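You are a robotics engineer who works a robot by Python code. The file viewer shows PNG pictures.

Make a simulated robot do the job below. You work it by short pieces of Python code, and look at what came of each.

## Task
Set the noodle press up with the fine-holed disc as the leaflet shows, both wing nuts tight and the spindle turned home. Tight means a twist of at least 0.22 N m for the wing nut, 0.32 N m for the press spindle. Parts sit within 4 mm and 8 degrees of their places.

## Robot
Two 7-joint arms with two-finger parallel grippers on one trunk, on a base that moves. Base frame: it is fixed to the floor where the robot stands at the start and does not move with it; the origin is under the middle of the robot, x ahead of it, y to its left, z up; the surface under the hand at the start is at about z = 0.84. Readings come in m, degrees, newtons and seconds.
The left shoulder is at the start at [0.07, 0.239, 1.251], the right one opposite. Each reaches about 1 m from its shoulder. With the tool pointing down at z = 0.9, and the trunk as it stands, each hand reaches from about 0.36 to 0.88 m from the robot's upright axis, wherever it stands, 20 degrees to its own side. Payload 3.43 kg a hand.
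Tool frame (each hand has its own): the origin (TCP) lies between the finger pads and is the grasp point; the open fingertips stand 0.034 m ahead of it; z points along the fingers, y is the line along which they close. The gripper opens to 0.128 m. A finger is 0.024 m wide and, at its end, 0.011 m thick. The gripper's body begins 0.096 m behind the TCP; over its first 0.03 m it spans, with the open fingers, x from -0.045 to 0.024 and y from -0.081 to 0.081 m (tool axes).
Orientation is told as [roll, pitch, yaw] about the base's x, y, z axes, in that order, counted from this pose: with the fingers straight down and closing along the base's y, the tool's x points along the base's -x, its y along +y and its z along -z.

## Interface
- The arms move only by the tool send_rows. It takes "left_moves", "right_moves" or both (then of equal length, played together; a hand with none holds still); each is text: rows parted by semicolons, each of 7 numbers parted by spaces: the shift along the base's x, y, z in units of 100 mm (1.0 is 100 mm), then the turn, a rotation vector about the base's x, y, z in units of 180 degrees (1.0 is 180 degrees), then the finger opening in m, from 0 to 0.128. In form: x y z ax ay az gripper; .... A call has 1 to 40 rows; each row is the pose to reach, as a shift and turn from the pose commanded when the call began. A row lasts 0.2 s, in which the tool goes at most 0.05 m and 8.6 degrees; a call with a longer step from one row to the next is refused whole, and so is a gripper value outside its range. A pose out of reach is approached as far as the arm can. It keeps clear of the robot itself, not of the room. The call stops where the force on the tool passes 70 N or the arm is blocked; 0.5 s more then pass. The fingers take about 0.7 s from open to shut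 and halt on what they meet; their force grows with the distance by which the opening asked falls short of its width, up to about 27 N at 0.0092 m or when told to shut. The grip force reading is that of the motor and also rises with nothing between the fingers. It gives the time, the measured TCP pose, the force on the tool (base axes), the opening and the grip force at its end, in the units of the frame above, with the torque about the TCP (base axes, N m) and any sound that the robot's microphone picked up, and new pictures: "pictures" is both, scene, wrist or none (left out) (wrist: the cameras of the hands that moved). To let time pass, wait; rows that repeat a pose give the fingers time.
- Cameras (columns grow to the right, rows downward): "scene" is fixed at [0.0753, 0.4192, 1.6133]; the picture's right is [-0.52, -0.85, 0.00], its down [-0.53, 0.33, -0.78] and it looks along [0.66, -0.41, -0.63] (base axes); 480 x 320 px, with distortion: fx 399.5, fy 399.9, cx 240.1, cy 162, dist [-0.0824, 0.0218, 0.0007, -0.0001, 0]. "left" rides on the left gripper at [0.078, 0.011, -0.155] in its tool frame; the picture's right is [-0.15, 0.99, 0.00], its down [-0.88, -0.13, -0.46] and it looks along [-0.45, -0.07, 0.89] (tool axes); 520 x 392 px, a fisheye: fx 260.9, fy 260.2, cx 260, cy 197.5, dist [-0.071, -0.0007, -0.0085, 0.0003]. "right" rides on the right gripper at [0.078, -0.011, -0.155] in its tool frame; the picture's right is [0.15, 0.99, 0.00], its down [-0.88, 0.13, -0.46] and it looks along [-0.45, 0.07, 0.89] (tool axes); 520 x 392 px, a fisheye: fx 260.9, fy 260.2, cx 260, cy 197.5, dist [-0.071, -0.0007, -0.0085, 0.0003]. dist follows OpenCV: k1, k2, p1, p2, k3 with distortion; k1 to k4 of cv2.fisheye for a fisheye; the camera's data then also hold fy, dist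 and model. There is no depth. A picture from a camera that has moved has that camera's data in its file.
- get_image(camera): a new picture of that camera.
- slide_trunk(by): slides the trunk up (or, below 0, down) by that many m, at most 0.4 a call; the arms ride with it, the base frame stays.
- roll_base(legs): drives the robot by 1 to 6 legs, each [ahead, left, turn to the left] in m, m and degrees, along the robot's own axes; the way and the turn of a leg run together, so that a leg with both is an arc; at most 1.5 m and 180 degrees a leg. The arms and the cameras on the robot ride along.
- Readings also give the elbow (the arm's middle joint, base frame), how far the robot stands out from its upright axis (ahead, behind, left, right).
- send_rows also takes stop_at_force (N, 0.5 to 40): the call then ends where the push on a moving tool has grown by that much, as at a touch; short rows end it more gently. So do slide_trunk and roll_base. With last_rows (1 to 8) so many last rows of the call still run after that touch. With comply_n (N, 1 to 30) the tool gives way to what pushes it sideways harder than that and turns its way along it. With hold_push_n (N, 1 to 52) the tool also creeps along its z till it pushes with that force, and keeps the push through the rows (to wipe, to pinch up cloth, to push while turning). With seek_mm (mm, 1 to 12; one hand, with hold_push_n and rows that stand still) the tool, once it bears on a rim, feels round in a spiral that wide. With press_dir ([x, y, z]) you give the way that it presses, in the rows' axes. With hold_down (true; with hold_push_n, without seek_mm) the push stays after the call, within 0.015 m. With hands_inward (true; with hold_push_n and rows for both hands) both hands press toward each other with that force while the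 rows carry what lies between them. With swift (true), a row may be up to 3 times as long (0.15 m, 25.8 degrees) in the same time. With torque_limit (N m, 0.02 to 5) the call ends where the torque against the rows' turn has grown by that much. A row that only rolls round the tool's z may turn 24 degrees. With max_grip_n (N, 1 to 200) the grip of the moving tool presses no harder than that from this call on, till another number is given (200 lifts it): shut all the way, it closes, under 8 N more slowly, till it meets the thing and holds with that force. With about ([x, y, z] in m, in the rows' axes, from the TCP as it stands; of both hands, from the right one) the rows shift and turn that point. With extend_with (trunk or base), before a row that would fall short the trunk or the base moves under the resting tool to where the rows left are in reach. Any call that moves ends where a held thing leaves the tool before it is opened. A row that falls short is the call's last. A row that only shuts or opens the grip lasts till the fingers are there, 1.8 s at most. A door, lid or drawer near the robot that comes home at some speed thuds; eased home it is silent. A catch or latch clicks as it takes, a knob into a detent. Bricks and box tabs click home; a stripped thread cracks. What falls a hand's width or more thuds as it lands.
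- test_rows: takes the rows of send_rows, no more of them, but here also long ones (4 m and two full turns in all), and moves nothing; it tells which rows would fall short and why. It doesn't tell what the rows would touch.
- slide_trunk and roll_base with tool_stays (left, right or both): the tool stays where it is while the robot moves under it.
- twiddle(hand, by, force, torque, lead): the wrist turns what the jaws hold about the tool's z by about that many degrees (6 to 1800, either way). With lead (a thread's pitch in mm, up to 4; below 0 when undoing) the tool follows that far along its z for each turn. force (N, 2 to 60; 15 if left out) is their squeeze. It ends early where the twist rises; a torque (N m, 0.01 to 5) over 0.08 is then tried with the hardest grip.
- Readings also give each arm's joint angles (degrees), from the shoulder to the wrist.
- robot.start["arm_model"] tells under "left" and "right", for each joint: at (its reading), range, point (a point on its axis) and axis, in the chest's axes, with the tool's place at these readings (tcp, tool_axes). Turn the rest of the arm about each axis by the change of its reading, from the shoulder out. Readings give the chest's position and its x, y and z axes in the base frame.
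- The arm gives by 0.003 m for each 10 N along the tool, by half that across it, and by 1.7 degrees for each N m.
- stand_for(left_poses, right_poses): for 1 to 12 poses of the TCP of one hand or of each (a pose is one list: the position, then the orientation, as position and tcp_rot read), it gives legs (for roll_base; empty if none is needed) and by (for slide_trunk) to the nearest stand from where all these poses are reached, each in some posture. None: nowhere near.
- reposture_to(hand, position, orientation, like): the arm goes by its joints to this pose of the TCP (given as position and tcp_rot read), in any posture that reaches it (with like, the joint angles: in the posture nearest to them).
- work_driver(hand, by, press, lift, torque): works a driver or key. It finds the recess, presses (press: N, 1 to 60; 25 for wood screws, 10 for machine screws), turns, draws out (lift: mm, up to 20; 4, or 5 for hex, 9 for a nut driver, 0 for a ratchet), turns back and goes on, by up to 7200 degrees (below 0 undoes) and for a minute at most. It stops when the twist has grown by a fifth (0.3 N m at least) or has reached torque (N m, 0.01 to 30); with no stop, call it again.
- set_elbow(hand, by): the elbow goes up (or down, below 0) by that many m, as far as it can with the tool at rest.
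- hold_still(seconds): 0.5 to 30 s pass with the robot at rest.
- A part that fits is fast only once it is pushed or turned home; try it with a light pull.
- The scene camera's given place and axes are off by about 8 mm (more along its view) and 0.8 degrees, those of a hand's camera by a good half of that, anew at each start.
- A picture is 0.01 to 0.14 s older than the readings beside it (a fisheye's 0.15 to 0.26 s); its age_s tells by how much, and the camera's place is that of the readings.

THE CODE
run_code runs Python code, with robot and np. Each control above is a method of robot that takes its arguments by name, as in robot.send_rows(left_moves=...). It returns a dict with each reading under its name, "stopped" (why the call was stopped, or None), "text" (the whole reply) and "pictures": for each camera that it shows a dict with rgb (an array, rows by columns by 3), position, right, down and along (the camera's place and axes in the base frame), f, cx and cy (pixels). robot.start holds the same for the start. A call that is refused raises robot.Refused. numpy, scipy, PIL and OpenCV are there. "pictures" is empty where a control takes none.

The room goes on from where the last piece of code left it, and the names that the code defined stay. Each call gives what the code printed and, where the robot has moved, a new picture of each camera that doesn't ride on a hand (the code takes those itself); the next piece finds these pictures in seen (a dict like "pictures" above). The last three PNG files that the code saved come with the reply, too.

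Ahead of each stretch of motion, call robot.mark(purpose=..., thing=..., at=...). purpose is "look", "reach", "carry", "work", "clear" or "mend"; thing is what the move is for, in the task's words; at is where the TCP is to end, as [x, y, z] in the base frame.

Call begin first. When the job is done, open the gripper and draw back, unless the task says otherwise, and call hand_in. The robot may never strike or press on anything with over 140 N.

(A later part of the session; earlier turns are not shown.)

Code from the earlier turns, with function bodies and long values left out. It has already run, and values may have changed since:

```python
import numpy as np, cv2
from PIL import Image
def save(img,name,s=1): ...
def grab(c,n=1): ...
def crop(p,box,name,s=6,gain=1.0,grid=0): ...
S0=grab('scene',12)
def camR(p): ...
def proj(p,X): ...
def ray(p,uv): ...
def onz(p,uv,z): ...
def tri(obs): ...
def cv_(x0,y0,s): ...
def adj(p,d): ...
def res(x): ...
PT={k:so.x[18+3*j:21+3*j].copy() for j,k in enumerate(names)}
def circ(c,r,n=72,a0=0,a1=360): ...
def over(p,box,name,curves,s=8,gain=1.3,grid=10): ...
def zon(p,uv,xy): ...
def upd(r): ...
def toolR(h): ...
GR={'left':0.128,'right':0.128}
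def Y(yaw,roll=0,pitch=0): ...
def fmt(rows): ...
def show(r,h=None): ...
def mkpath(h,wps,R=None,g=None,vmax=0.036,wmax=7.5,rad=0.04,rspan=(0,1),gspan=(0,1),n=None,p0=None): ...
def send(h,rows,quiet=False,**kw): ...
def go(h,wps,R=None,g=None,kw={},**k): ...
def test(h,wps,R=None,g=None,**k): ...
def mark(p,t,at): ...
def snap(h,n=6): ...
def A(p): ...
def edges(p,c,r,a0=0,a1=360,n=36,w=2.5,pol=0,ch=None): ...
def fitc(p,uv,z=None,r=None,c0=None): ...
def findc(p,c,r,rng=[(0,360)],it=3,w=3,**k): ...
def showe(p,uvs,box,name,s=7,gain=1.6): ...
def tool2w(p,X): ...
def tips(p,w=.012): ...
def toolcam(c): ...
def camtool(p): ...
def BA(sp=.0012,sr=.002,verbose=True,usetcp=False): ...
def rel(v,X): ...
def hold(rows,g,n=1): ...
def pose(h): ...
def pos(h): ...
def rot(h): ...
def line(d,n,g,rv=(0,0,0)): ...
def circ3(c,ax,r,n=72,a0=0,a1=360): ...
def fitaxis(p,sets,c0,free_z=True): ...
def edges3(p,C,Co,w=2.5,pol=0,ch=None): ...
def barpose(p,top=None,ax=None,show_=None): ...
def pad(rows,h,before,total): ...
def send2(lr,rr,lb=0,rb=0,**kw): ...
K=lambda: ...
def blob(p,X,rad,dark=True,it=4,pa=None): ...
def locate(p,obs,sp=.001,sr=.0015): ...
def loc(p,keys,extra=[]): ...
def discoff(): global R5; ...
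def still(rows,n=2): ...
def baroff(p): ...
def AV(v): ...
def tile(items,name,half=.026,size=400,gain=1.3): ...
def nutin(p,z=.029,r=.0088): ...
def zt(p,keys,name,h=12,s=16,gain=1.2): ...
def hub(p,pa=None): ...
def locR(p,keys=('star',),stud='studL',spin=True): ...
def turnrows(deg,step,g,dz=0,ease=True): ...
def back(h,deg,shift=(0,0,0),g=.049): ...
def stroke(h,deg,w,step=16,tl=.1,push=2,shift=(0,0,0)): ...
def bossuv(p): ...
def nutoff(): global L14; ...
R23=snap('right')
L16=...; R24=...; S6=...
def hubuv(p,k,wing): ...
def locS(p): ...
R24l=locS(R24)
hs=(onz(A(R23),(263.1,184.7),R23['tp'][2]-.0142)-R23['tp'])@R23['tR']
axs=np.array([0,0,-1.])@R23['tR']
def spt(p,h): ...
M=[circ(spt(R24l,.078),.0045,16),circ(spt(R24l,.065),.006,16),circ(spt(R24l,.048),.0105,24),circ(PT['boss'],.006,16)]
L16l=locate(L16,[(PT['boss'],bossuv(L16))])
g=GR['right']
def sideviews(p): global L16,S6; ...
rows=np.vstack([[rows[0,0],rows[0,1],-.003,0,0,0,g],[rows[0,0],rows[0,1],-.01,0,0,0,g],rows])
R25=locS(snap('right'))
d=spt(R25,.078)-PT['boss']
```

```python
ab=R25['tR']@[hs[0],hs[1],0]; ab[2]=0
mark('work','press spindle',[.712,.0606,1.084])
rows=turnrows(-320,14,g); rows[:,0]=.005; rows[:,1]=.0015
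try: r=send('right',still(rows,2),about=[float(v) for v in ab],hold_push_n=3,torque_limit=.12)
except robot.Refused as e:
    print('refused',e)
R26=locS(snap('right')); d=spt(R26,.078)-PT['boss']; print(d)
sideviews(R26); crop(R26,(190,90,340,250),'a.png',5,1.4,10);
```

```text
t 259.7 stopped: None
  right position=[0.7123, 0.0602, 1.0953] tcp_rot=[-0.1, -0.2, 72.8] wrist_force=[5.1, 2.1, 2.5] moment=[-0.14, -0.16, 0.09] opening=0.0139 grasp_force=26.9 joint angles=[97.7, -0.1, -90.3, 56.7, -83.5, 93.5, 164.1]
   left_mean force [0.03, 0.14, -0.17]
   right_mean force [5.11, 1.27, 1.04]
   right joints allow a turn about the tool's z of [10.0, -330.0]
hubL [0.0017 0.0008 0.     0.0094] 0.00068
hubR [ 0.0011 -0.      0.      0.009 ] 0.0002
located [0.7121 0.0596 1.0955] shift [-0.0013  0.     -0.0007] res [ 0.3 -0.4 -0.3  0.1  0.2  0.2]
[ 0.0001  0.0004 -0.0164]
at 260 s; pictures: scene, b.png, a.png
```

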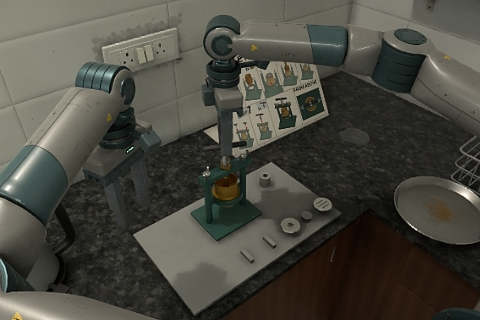

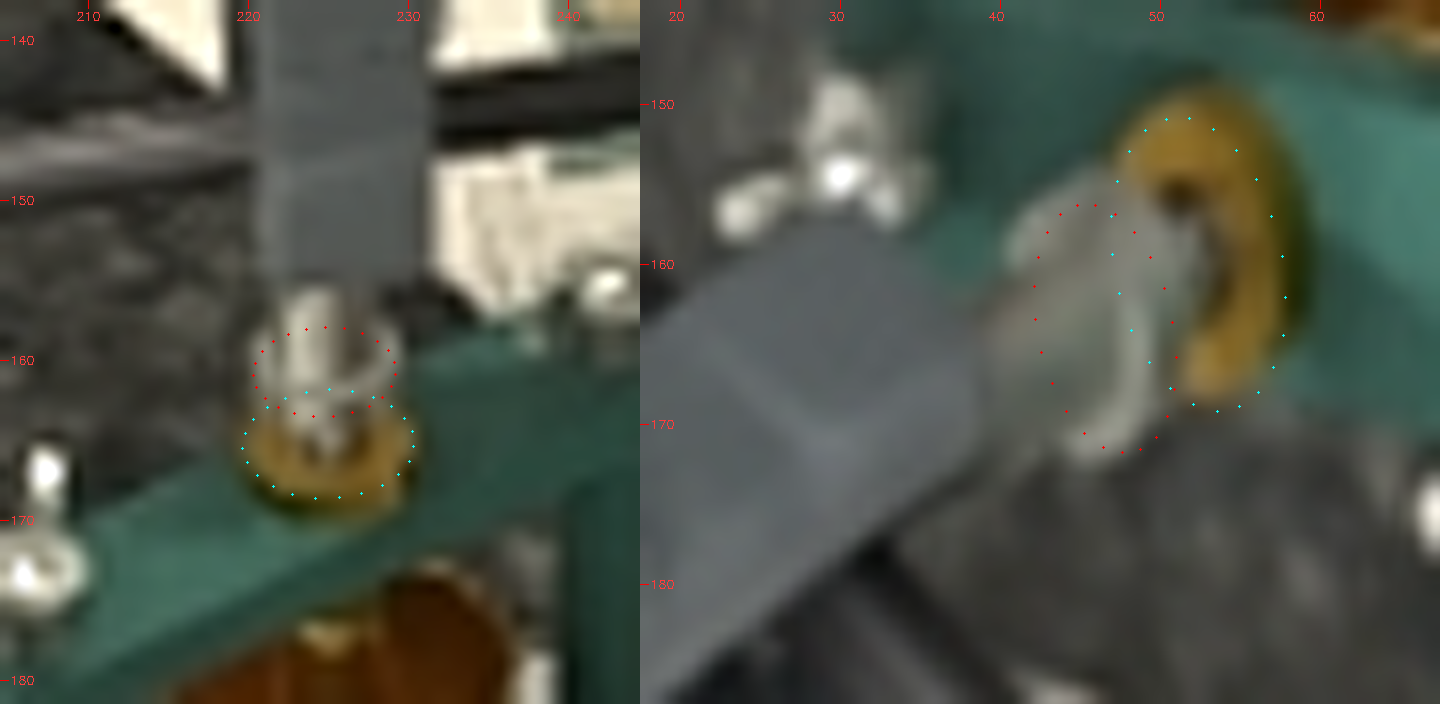

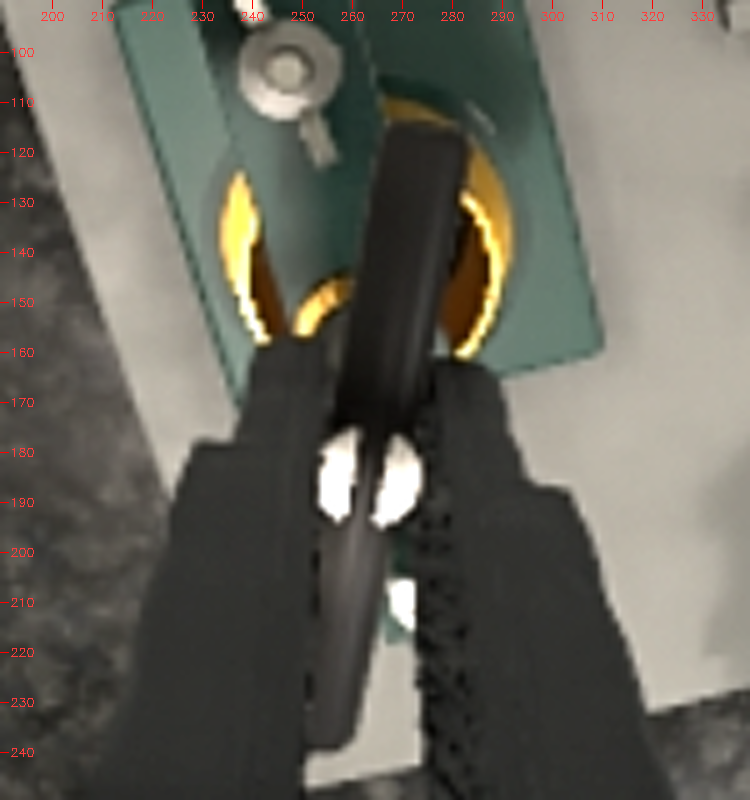

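```python
r=send('right',line([0,0,0],1,.122),quiet=True); print(r['right_opening'])
if r['right_opening']>.115:
    r=send('right',still(back('right',270,(.001,.0011,.0003),g=.122)[1:],1))
    R27=locS(snap('right')); print((PT['boss']-R27['tp'])@R27['tR'])
    over(A(R27),(160,100,370,250),'a.png',[[R27['tp']+R27['tR']@[0,0,.0142]]],5,1.4);
```

```text
0.1225
t 264.7 stopped: None
  right position=[0.7111, 0.0612, 1.094] tcp_rot=[0.0, 0.0, -16.9] wrist_force=[-0.8, 0.1, 0.2] moment=[0.0, 0.0, 0.01] opening=0.1225 grasp_force=0.0 joint angles=[95.7, -0.4, -86.2, 56.5, -87.5, 96.0, -106.0]
   right joints allow a turn about the tool's z of [280.0, -60.0]
hubL [-0.001   0.0008  0.      0.0093] 0.00022
hubR [-0.0011 -0.0002  0.      0.0085] 0.00054
located [0.7119 0.061  1.0949] shift [ 0.0011 -0.0002 -0.0006] res [-0.6  0.1  0.3  0.2  0.1 -1.2]
[-0.0005 -0.0004  0.0753]
at 265 s; pictures: scene, a.png
```

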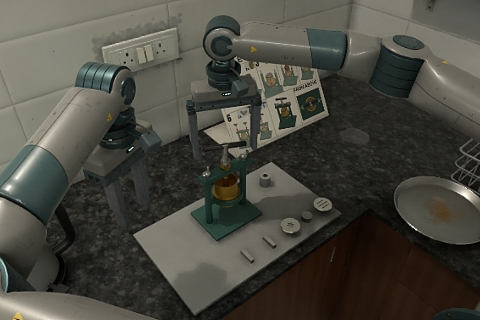

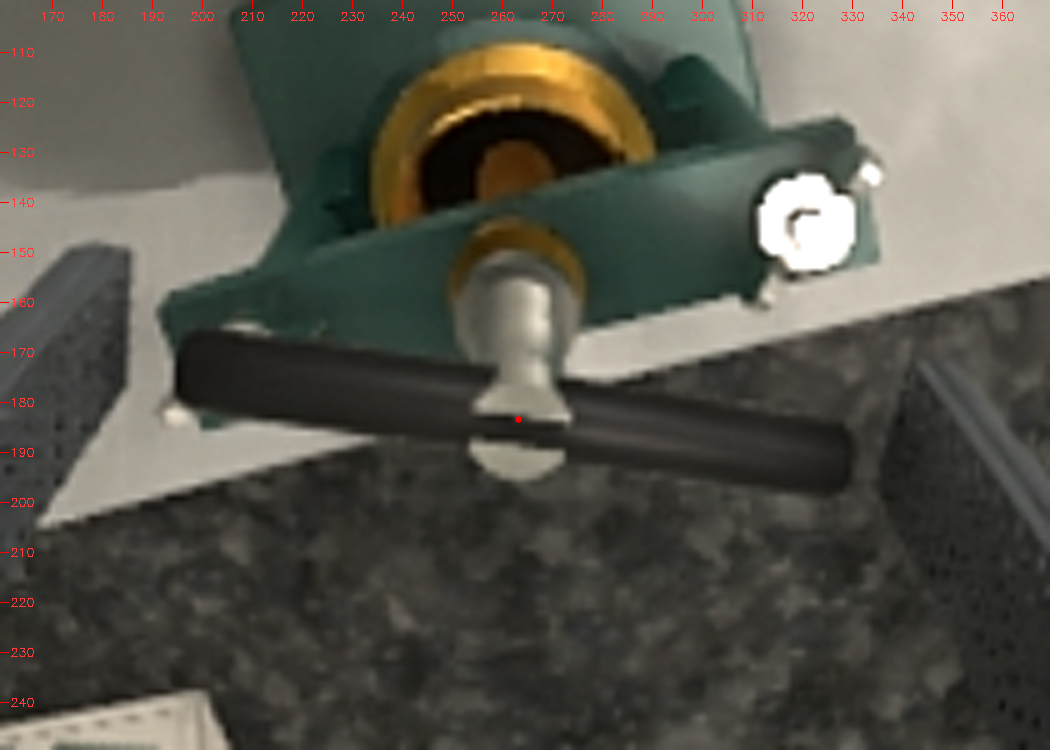

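```python
def spback(s):
    r=send('right',line([0,0,0],1,.120),quiet=True); assert r['right_opening']>.114
    return send('right',back('right',270,s,g=.120)[1:],quiet=True)
r=stroke('right',270,.100,step=16,tl=.14,push=3,shift=(.0008,-.0003,0)); tot=590
if not r['stopped']:
    s=np.array(r['right_wrist_force'])*.00006; s[2]=.0006
    spback(s); r=stroke('right',270,.014,step=16,tl=.14,push=3); tot+=270
R26=snap('right'); d=spt(R26,.078)-PT['boss']; print(d,tot)
sideviews(R26); crop(R26,(190,90,340,250),'a.png',4,1.4,10);
```

```text
grip 0.0993 26.7 [0.3, -2.3, 0.4] [-0.04, -0.04, 0.04] [0.7115, 0.0611, 1.0958]
t 270.0 stopped: None
  right position=[0.7126, 0.0617, 1.0928] tcp_rot=[-0.1, 0.0, 73.1] wrist_force=[1.3, -0.8, 2.0] moment=[0.05, -0.05, 0.09] opening=0.0993 grasp_force=26.5 joint angles=[97.9, -0.2, -91.5, 56.6, -82.8, 92.7, 163.9]
   right joints allow a turn about the tool's z of [10.0, -330.0]
turned 269.6
grip 0.0139 27.2 [-1.4, 2.0, 1.1] [-0.05, -0.01, 0.02] [0.7102, 0.0619, 1.0913]
t 280.1 stopped: None
  right position=[0.7118, 0.0604, 1.0882] tcp_rot=[0.0, 0.1, 72.9] wrist_force=[1.1, -0.9, 2.6] moment=[0.03, -0.03, 0.03] opening=0.0139 grasp_force=26.9 joint angles=[97.9, -0.3, -92.2, 56.4, -82.5, 92.3, 163.9]
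   right joints allow a turn about the tool's z of [10.0, -330.0]
turned 270.0
[ 0.0004  0.0018 -0.023 ] 860
at 280 s; pictures: scene, b.png, a.png
```

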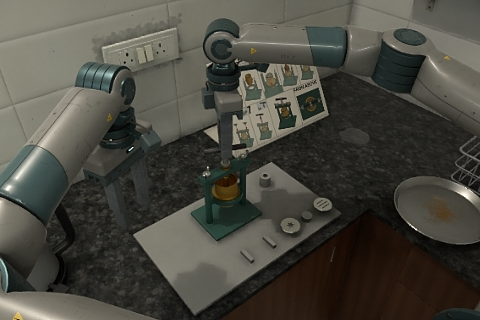

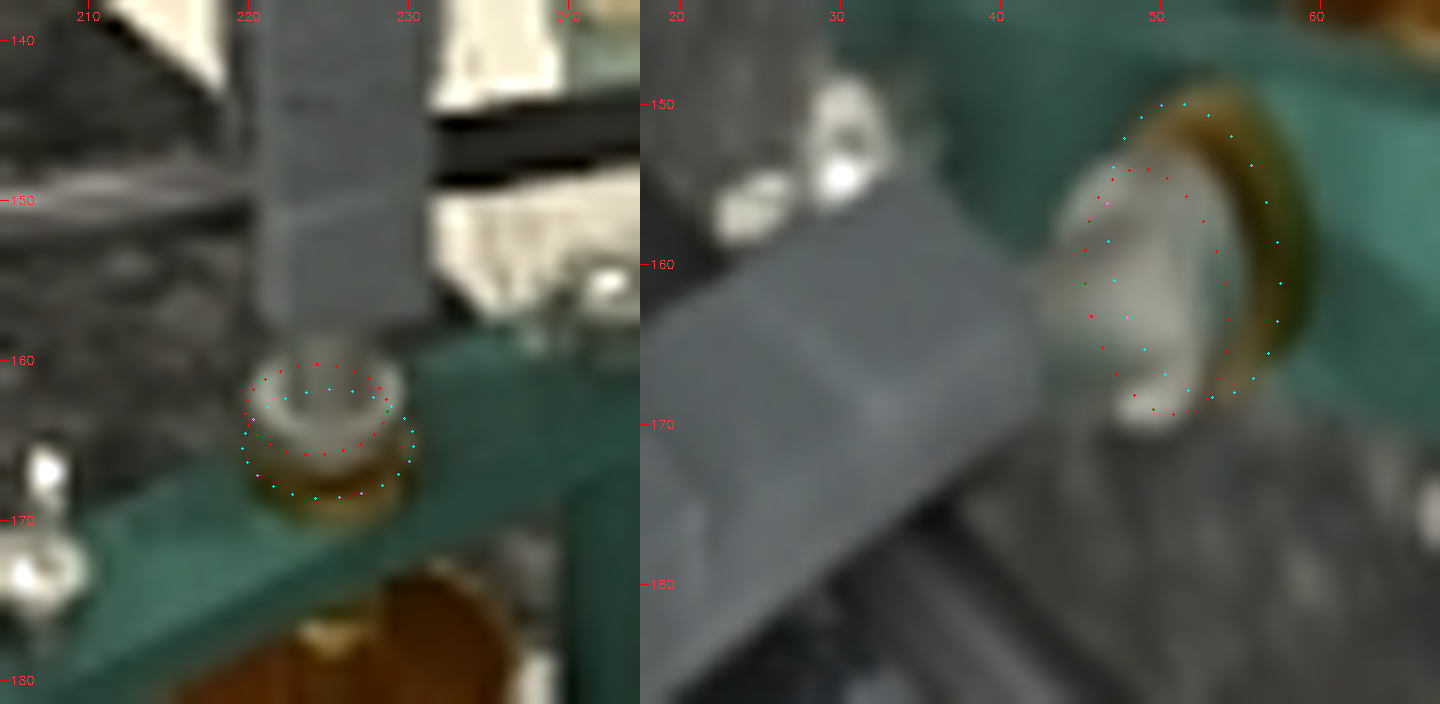

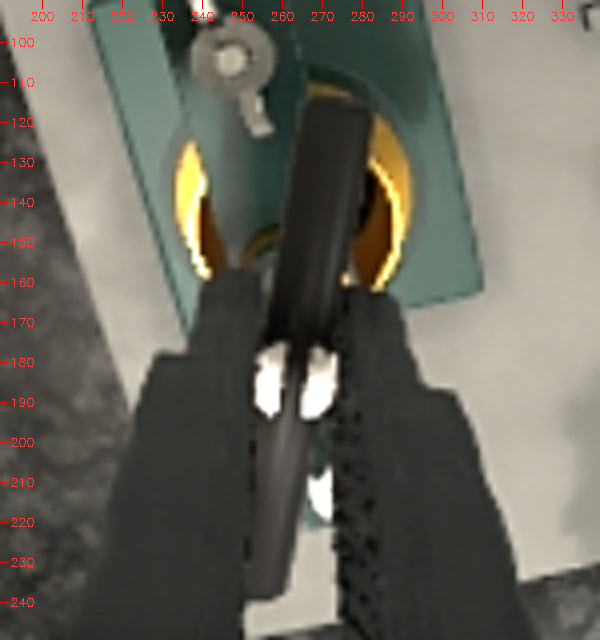

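```python
for w in (.100,.014):
    if r['stopped']: break
    s=np.array(r['right_wrist_force'])*.00005; s[2]=.0006
    spback(s); r=stroke('right',270,w,step=11,tl=.14,push=3); tot+=270
R26=snap('right'); d=spt(R26,.078)-PT['boss']; print(d,tot)
sideviews(R26); crop(R26,(160,90,370,250),'a.png',4,1.4,10);
```

```text
grip 0.0992 26.6 [-0.3, 3.5, -0.1] [-0.07, -0.05, -0.01] [0.7116, 0.062, 1.086]
t 290.3 stopped: stopped in row 21 (right hand): the torque grew by the amount asked; the commanded pose is now the measured one
  right position=[0.7137, 0.061, 1.084] tcp_rot=[0.2, 0.0, 141.8] wrist_force=[0.2, 1.5, -0.1] moment=[0.04, 0.01, -0.3] opening=0.0992 grasp_force=26.9 joint angles=[96.8, -0.4, -90.6, 56.2, -84.2, 93.1, 94.8]
   right joints allow a turn about the tool's z of [80.0, -260.0]
   stopped in row 21 (right hand) the torque grew by the amount asked; the commanded pose is now the measured one
turned 201.2
[-0.0003  0.0011 -0.027 ] 1130
at 290 s; pictures: scene, b.png, a.png
```

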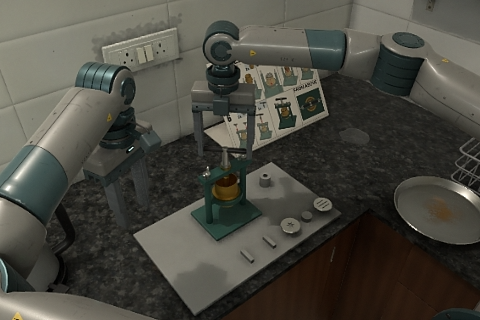

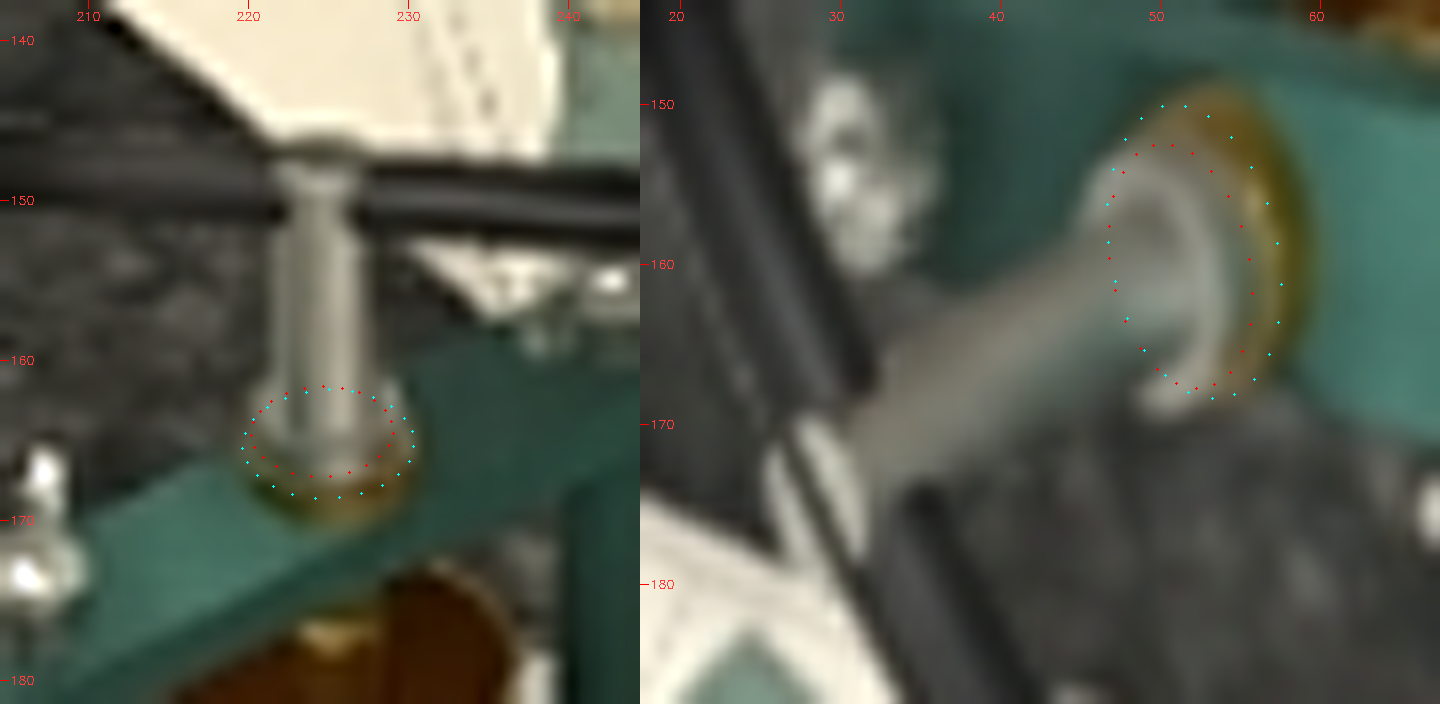

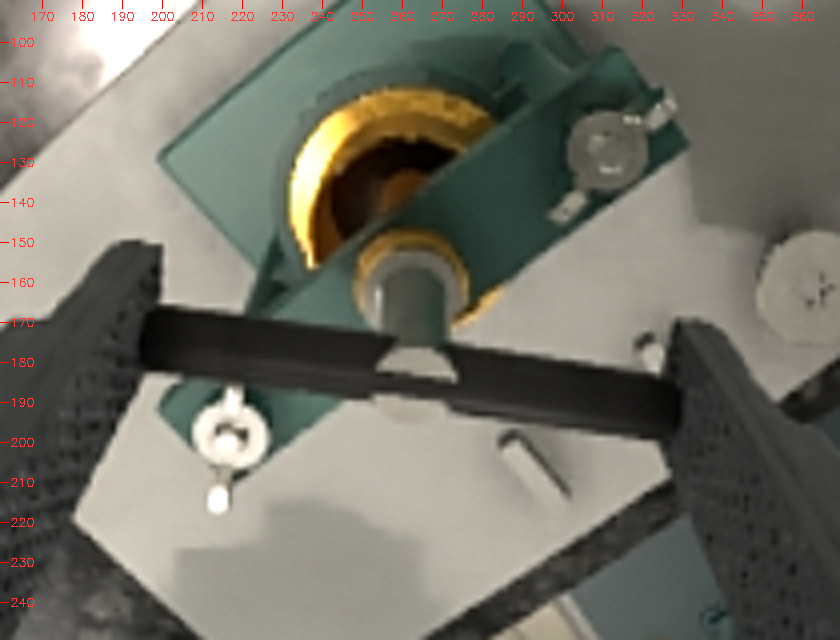

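```python
g=GR['right']
r=send('right',turnrows(-8,1.35,g,ease=False),torque_limit=.85)
S7=snap('scene');over(A(S7),(185,135,270,245),'b.png',[[PT['studL']],[PT['baseNL']],[PT['baseNR']]],8,1.5);
```

```text
t 291.8 stopped: None
  right position=[0.7136, 0.0609, 1.0839] tcp_rot=[0.1, 0.0, 135.7] wrist_force=[-1.5, 0.4, -0.5] moment=[0.02, 0.02, 0.45] opening=0.0992 grasp_force=26.9 joint angles=[96.8, -0.4, -90.8, 56.1, -84.0, 93.0, 100.9]
   right joints allow a turn about the tool's z of [70.0, -270.0]
at 292 s; pictures: scene, b.png
```

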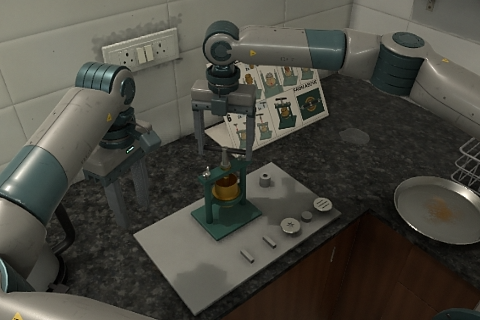

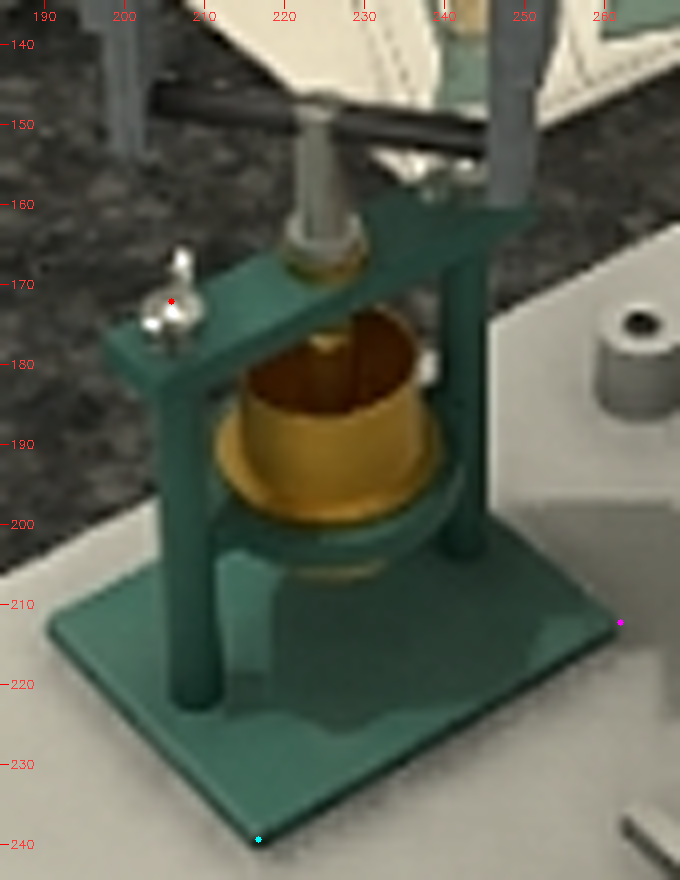

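```python
p=pos('right')
mark('clear','press spindle',[.60,-.16,1.17])
r=send('right',line([0,0,0],1,.122),quiet=True); print(r['right_opening'],r['right_moment'])
R28=locS(snap('right'))
rows=mkpath('right',[[p[0],p[1],1.16],[.60,-.16,1.17]],None,.122,rad=.035)
print(robot.test_rows(right_moves=fmt(rows))['text'])
r=send('right',still(rows,1))
S8=snap('scene',12); L17=snap('left',8); R29=snap('right',8)
crop(S8,(150,125,345,290),'a.png',6,1.5,10)
crop(L17,(5,80,165,215),'b.png',7,1.8,10)
crop(R28,(160,90,370,250),'c.png',5,1.4,10)
df=np.abs(S8['rgb'].astype(int)-S0['rgb']).sum(2)
for nm,b in dict(leaflet=(215,75,290,135),star=(280,217,300,233),slot=(313,197,332,211),pan=(395,178,478,243),base=(205,226,240,240)).items(): print(nm,df[b[1]:b[3],b[0]:b[2]].mean().round(1))
```

```text
0.122 [-0.01, -0.04, -0.02]
hubL [-0.0013  0.0021  0.      0.009 ] 0.00014
hubR [-0.0018  0.0011  0.      0.0089] 0.0002
located [0.7141 0.059  1.0835] shift [ 0.0012 -0.0012 -0.0016] res [ 0.4  0.3 -0.1 -0.1 -0.2 -1.1]
every row is in reach
t 295.7 stopped: None
  right position=[0.5985, -0.1611, 1.1693] tcp_rot=[0.1, 0.0, 134.6] wrist_force=[-1.1, -1.1, -0.1] moment=[-0.01, 0.01, 0.0] opening=0.122 grasp_force=0.1 joint angles=[103.7, 33.7, -85.6, 98.7, -76.9, 99.9, 111.9]
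   right joints allow a turn about the tool's z of [60.0, -280.0]
leaflet 2.6
star 12.8
slot 6.9
pan 17.6
base 16.1
at 296 s; pictures: scene, a.png, b.png, c.png
```

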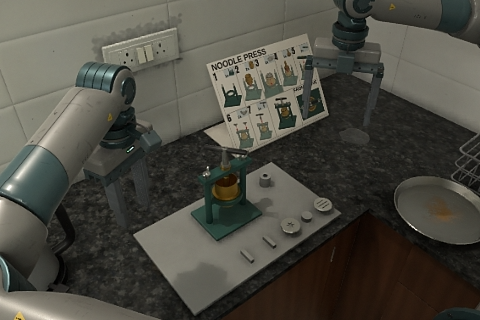

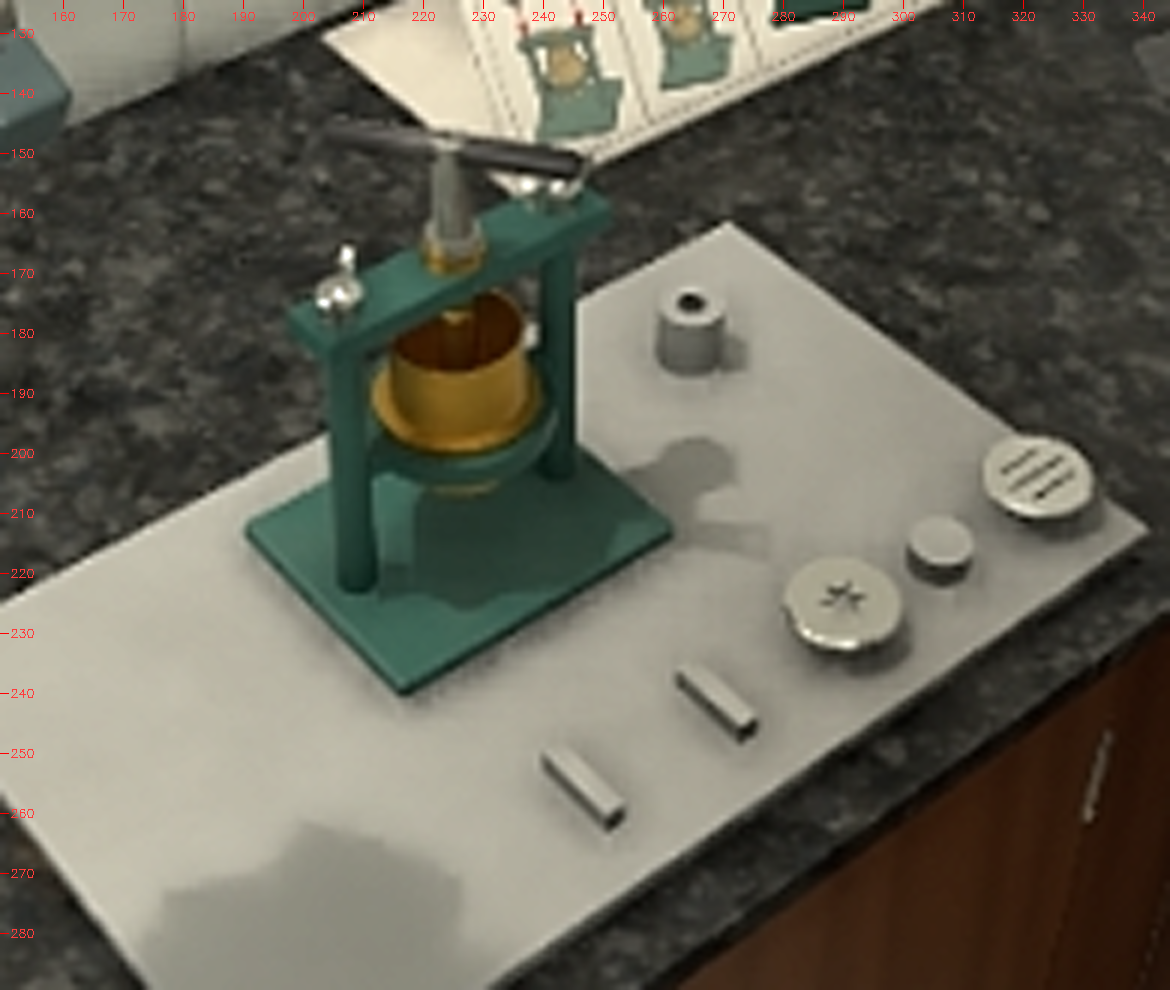

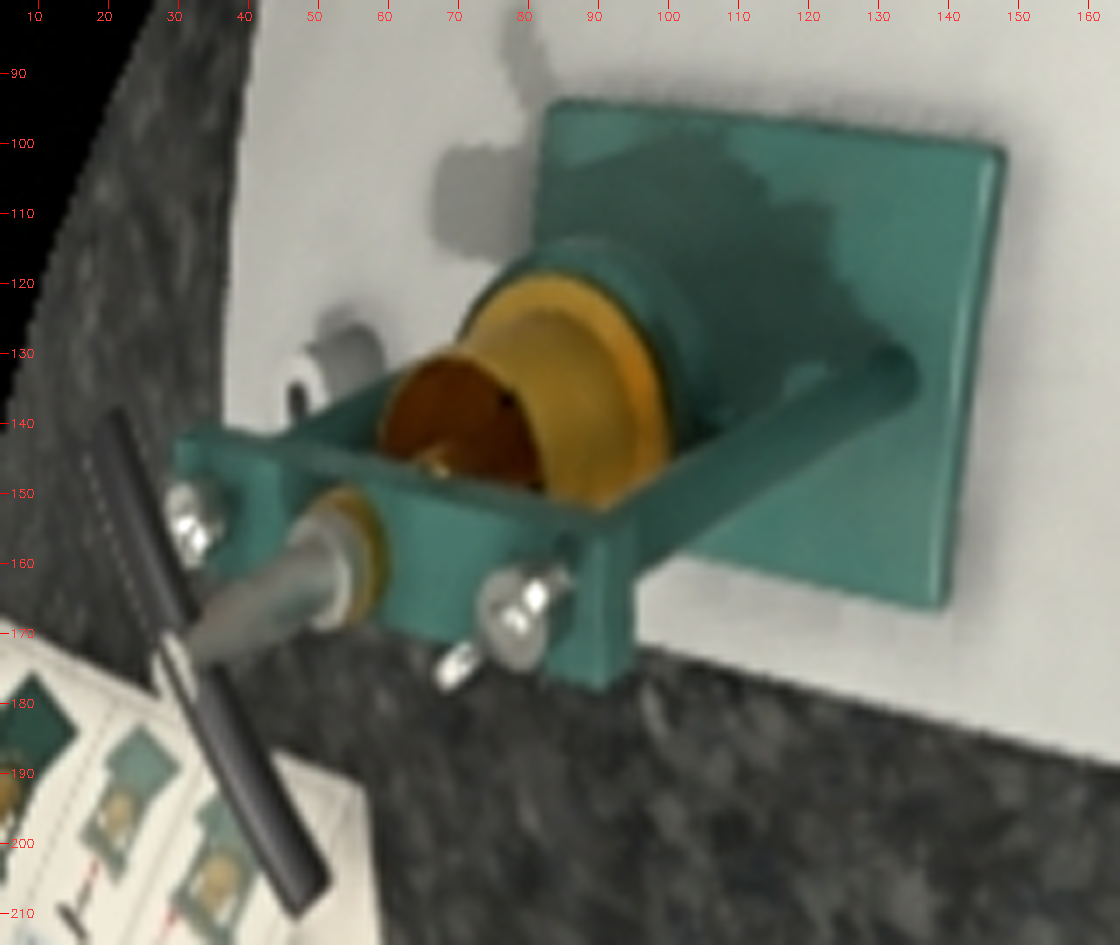

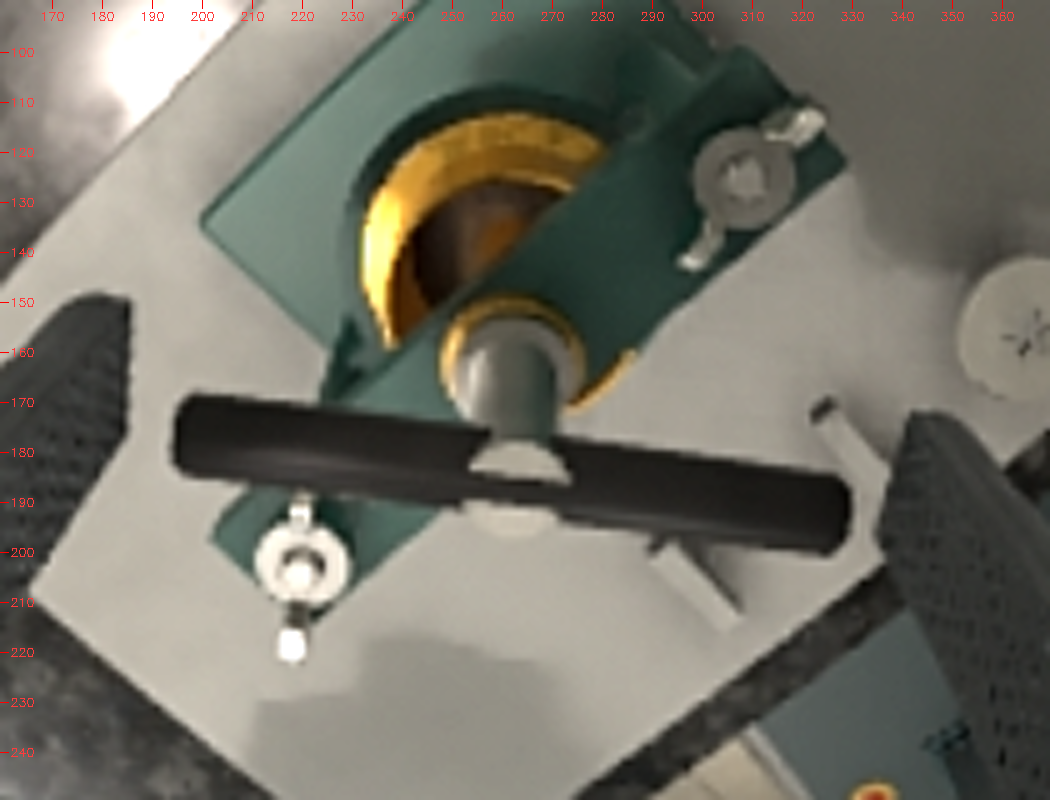

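Request:
hand_in()

```text
Handed in.
```

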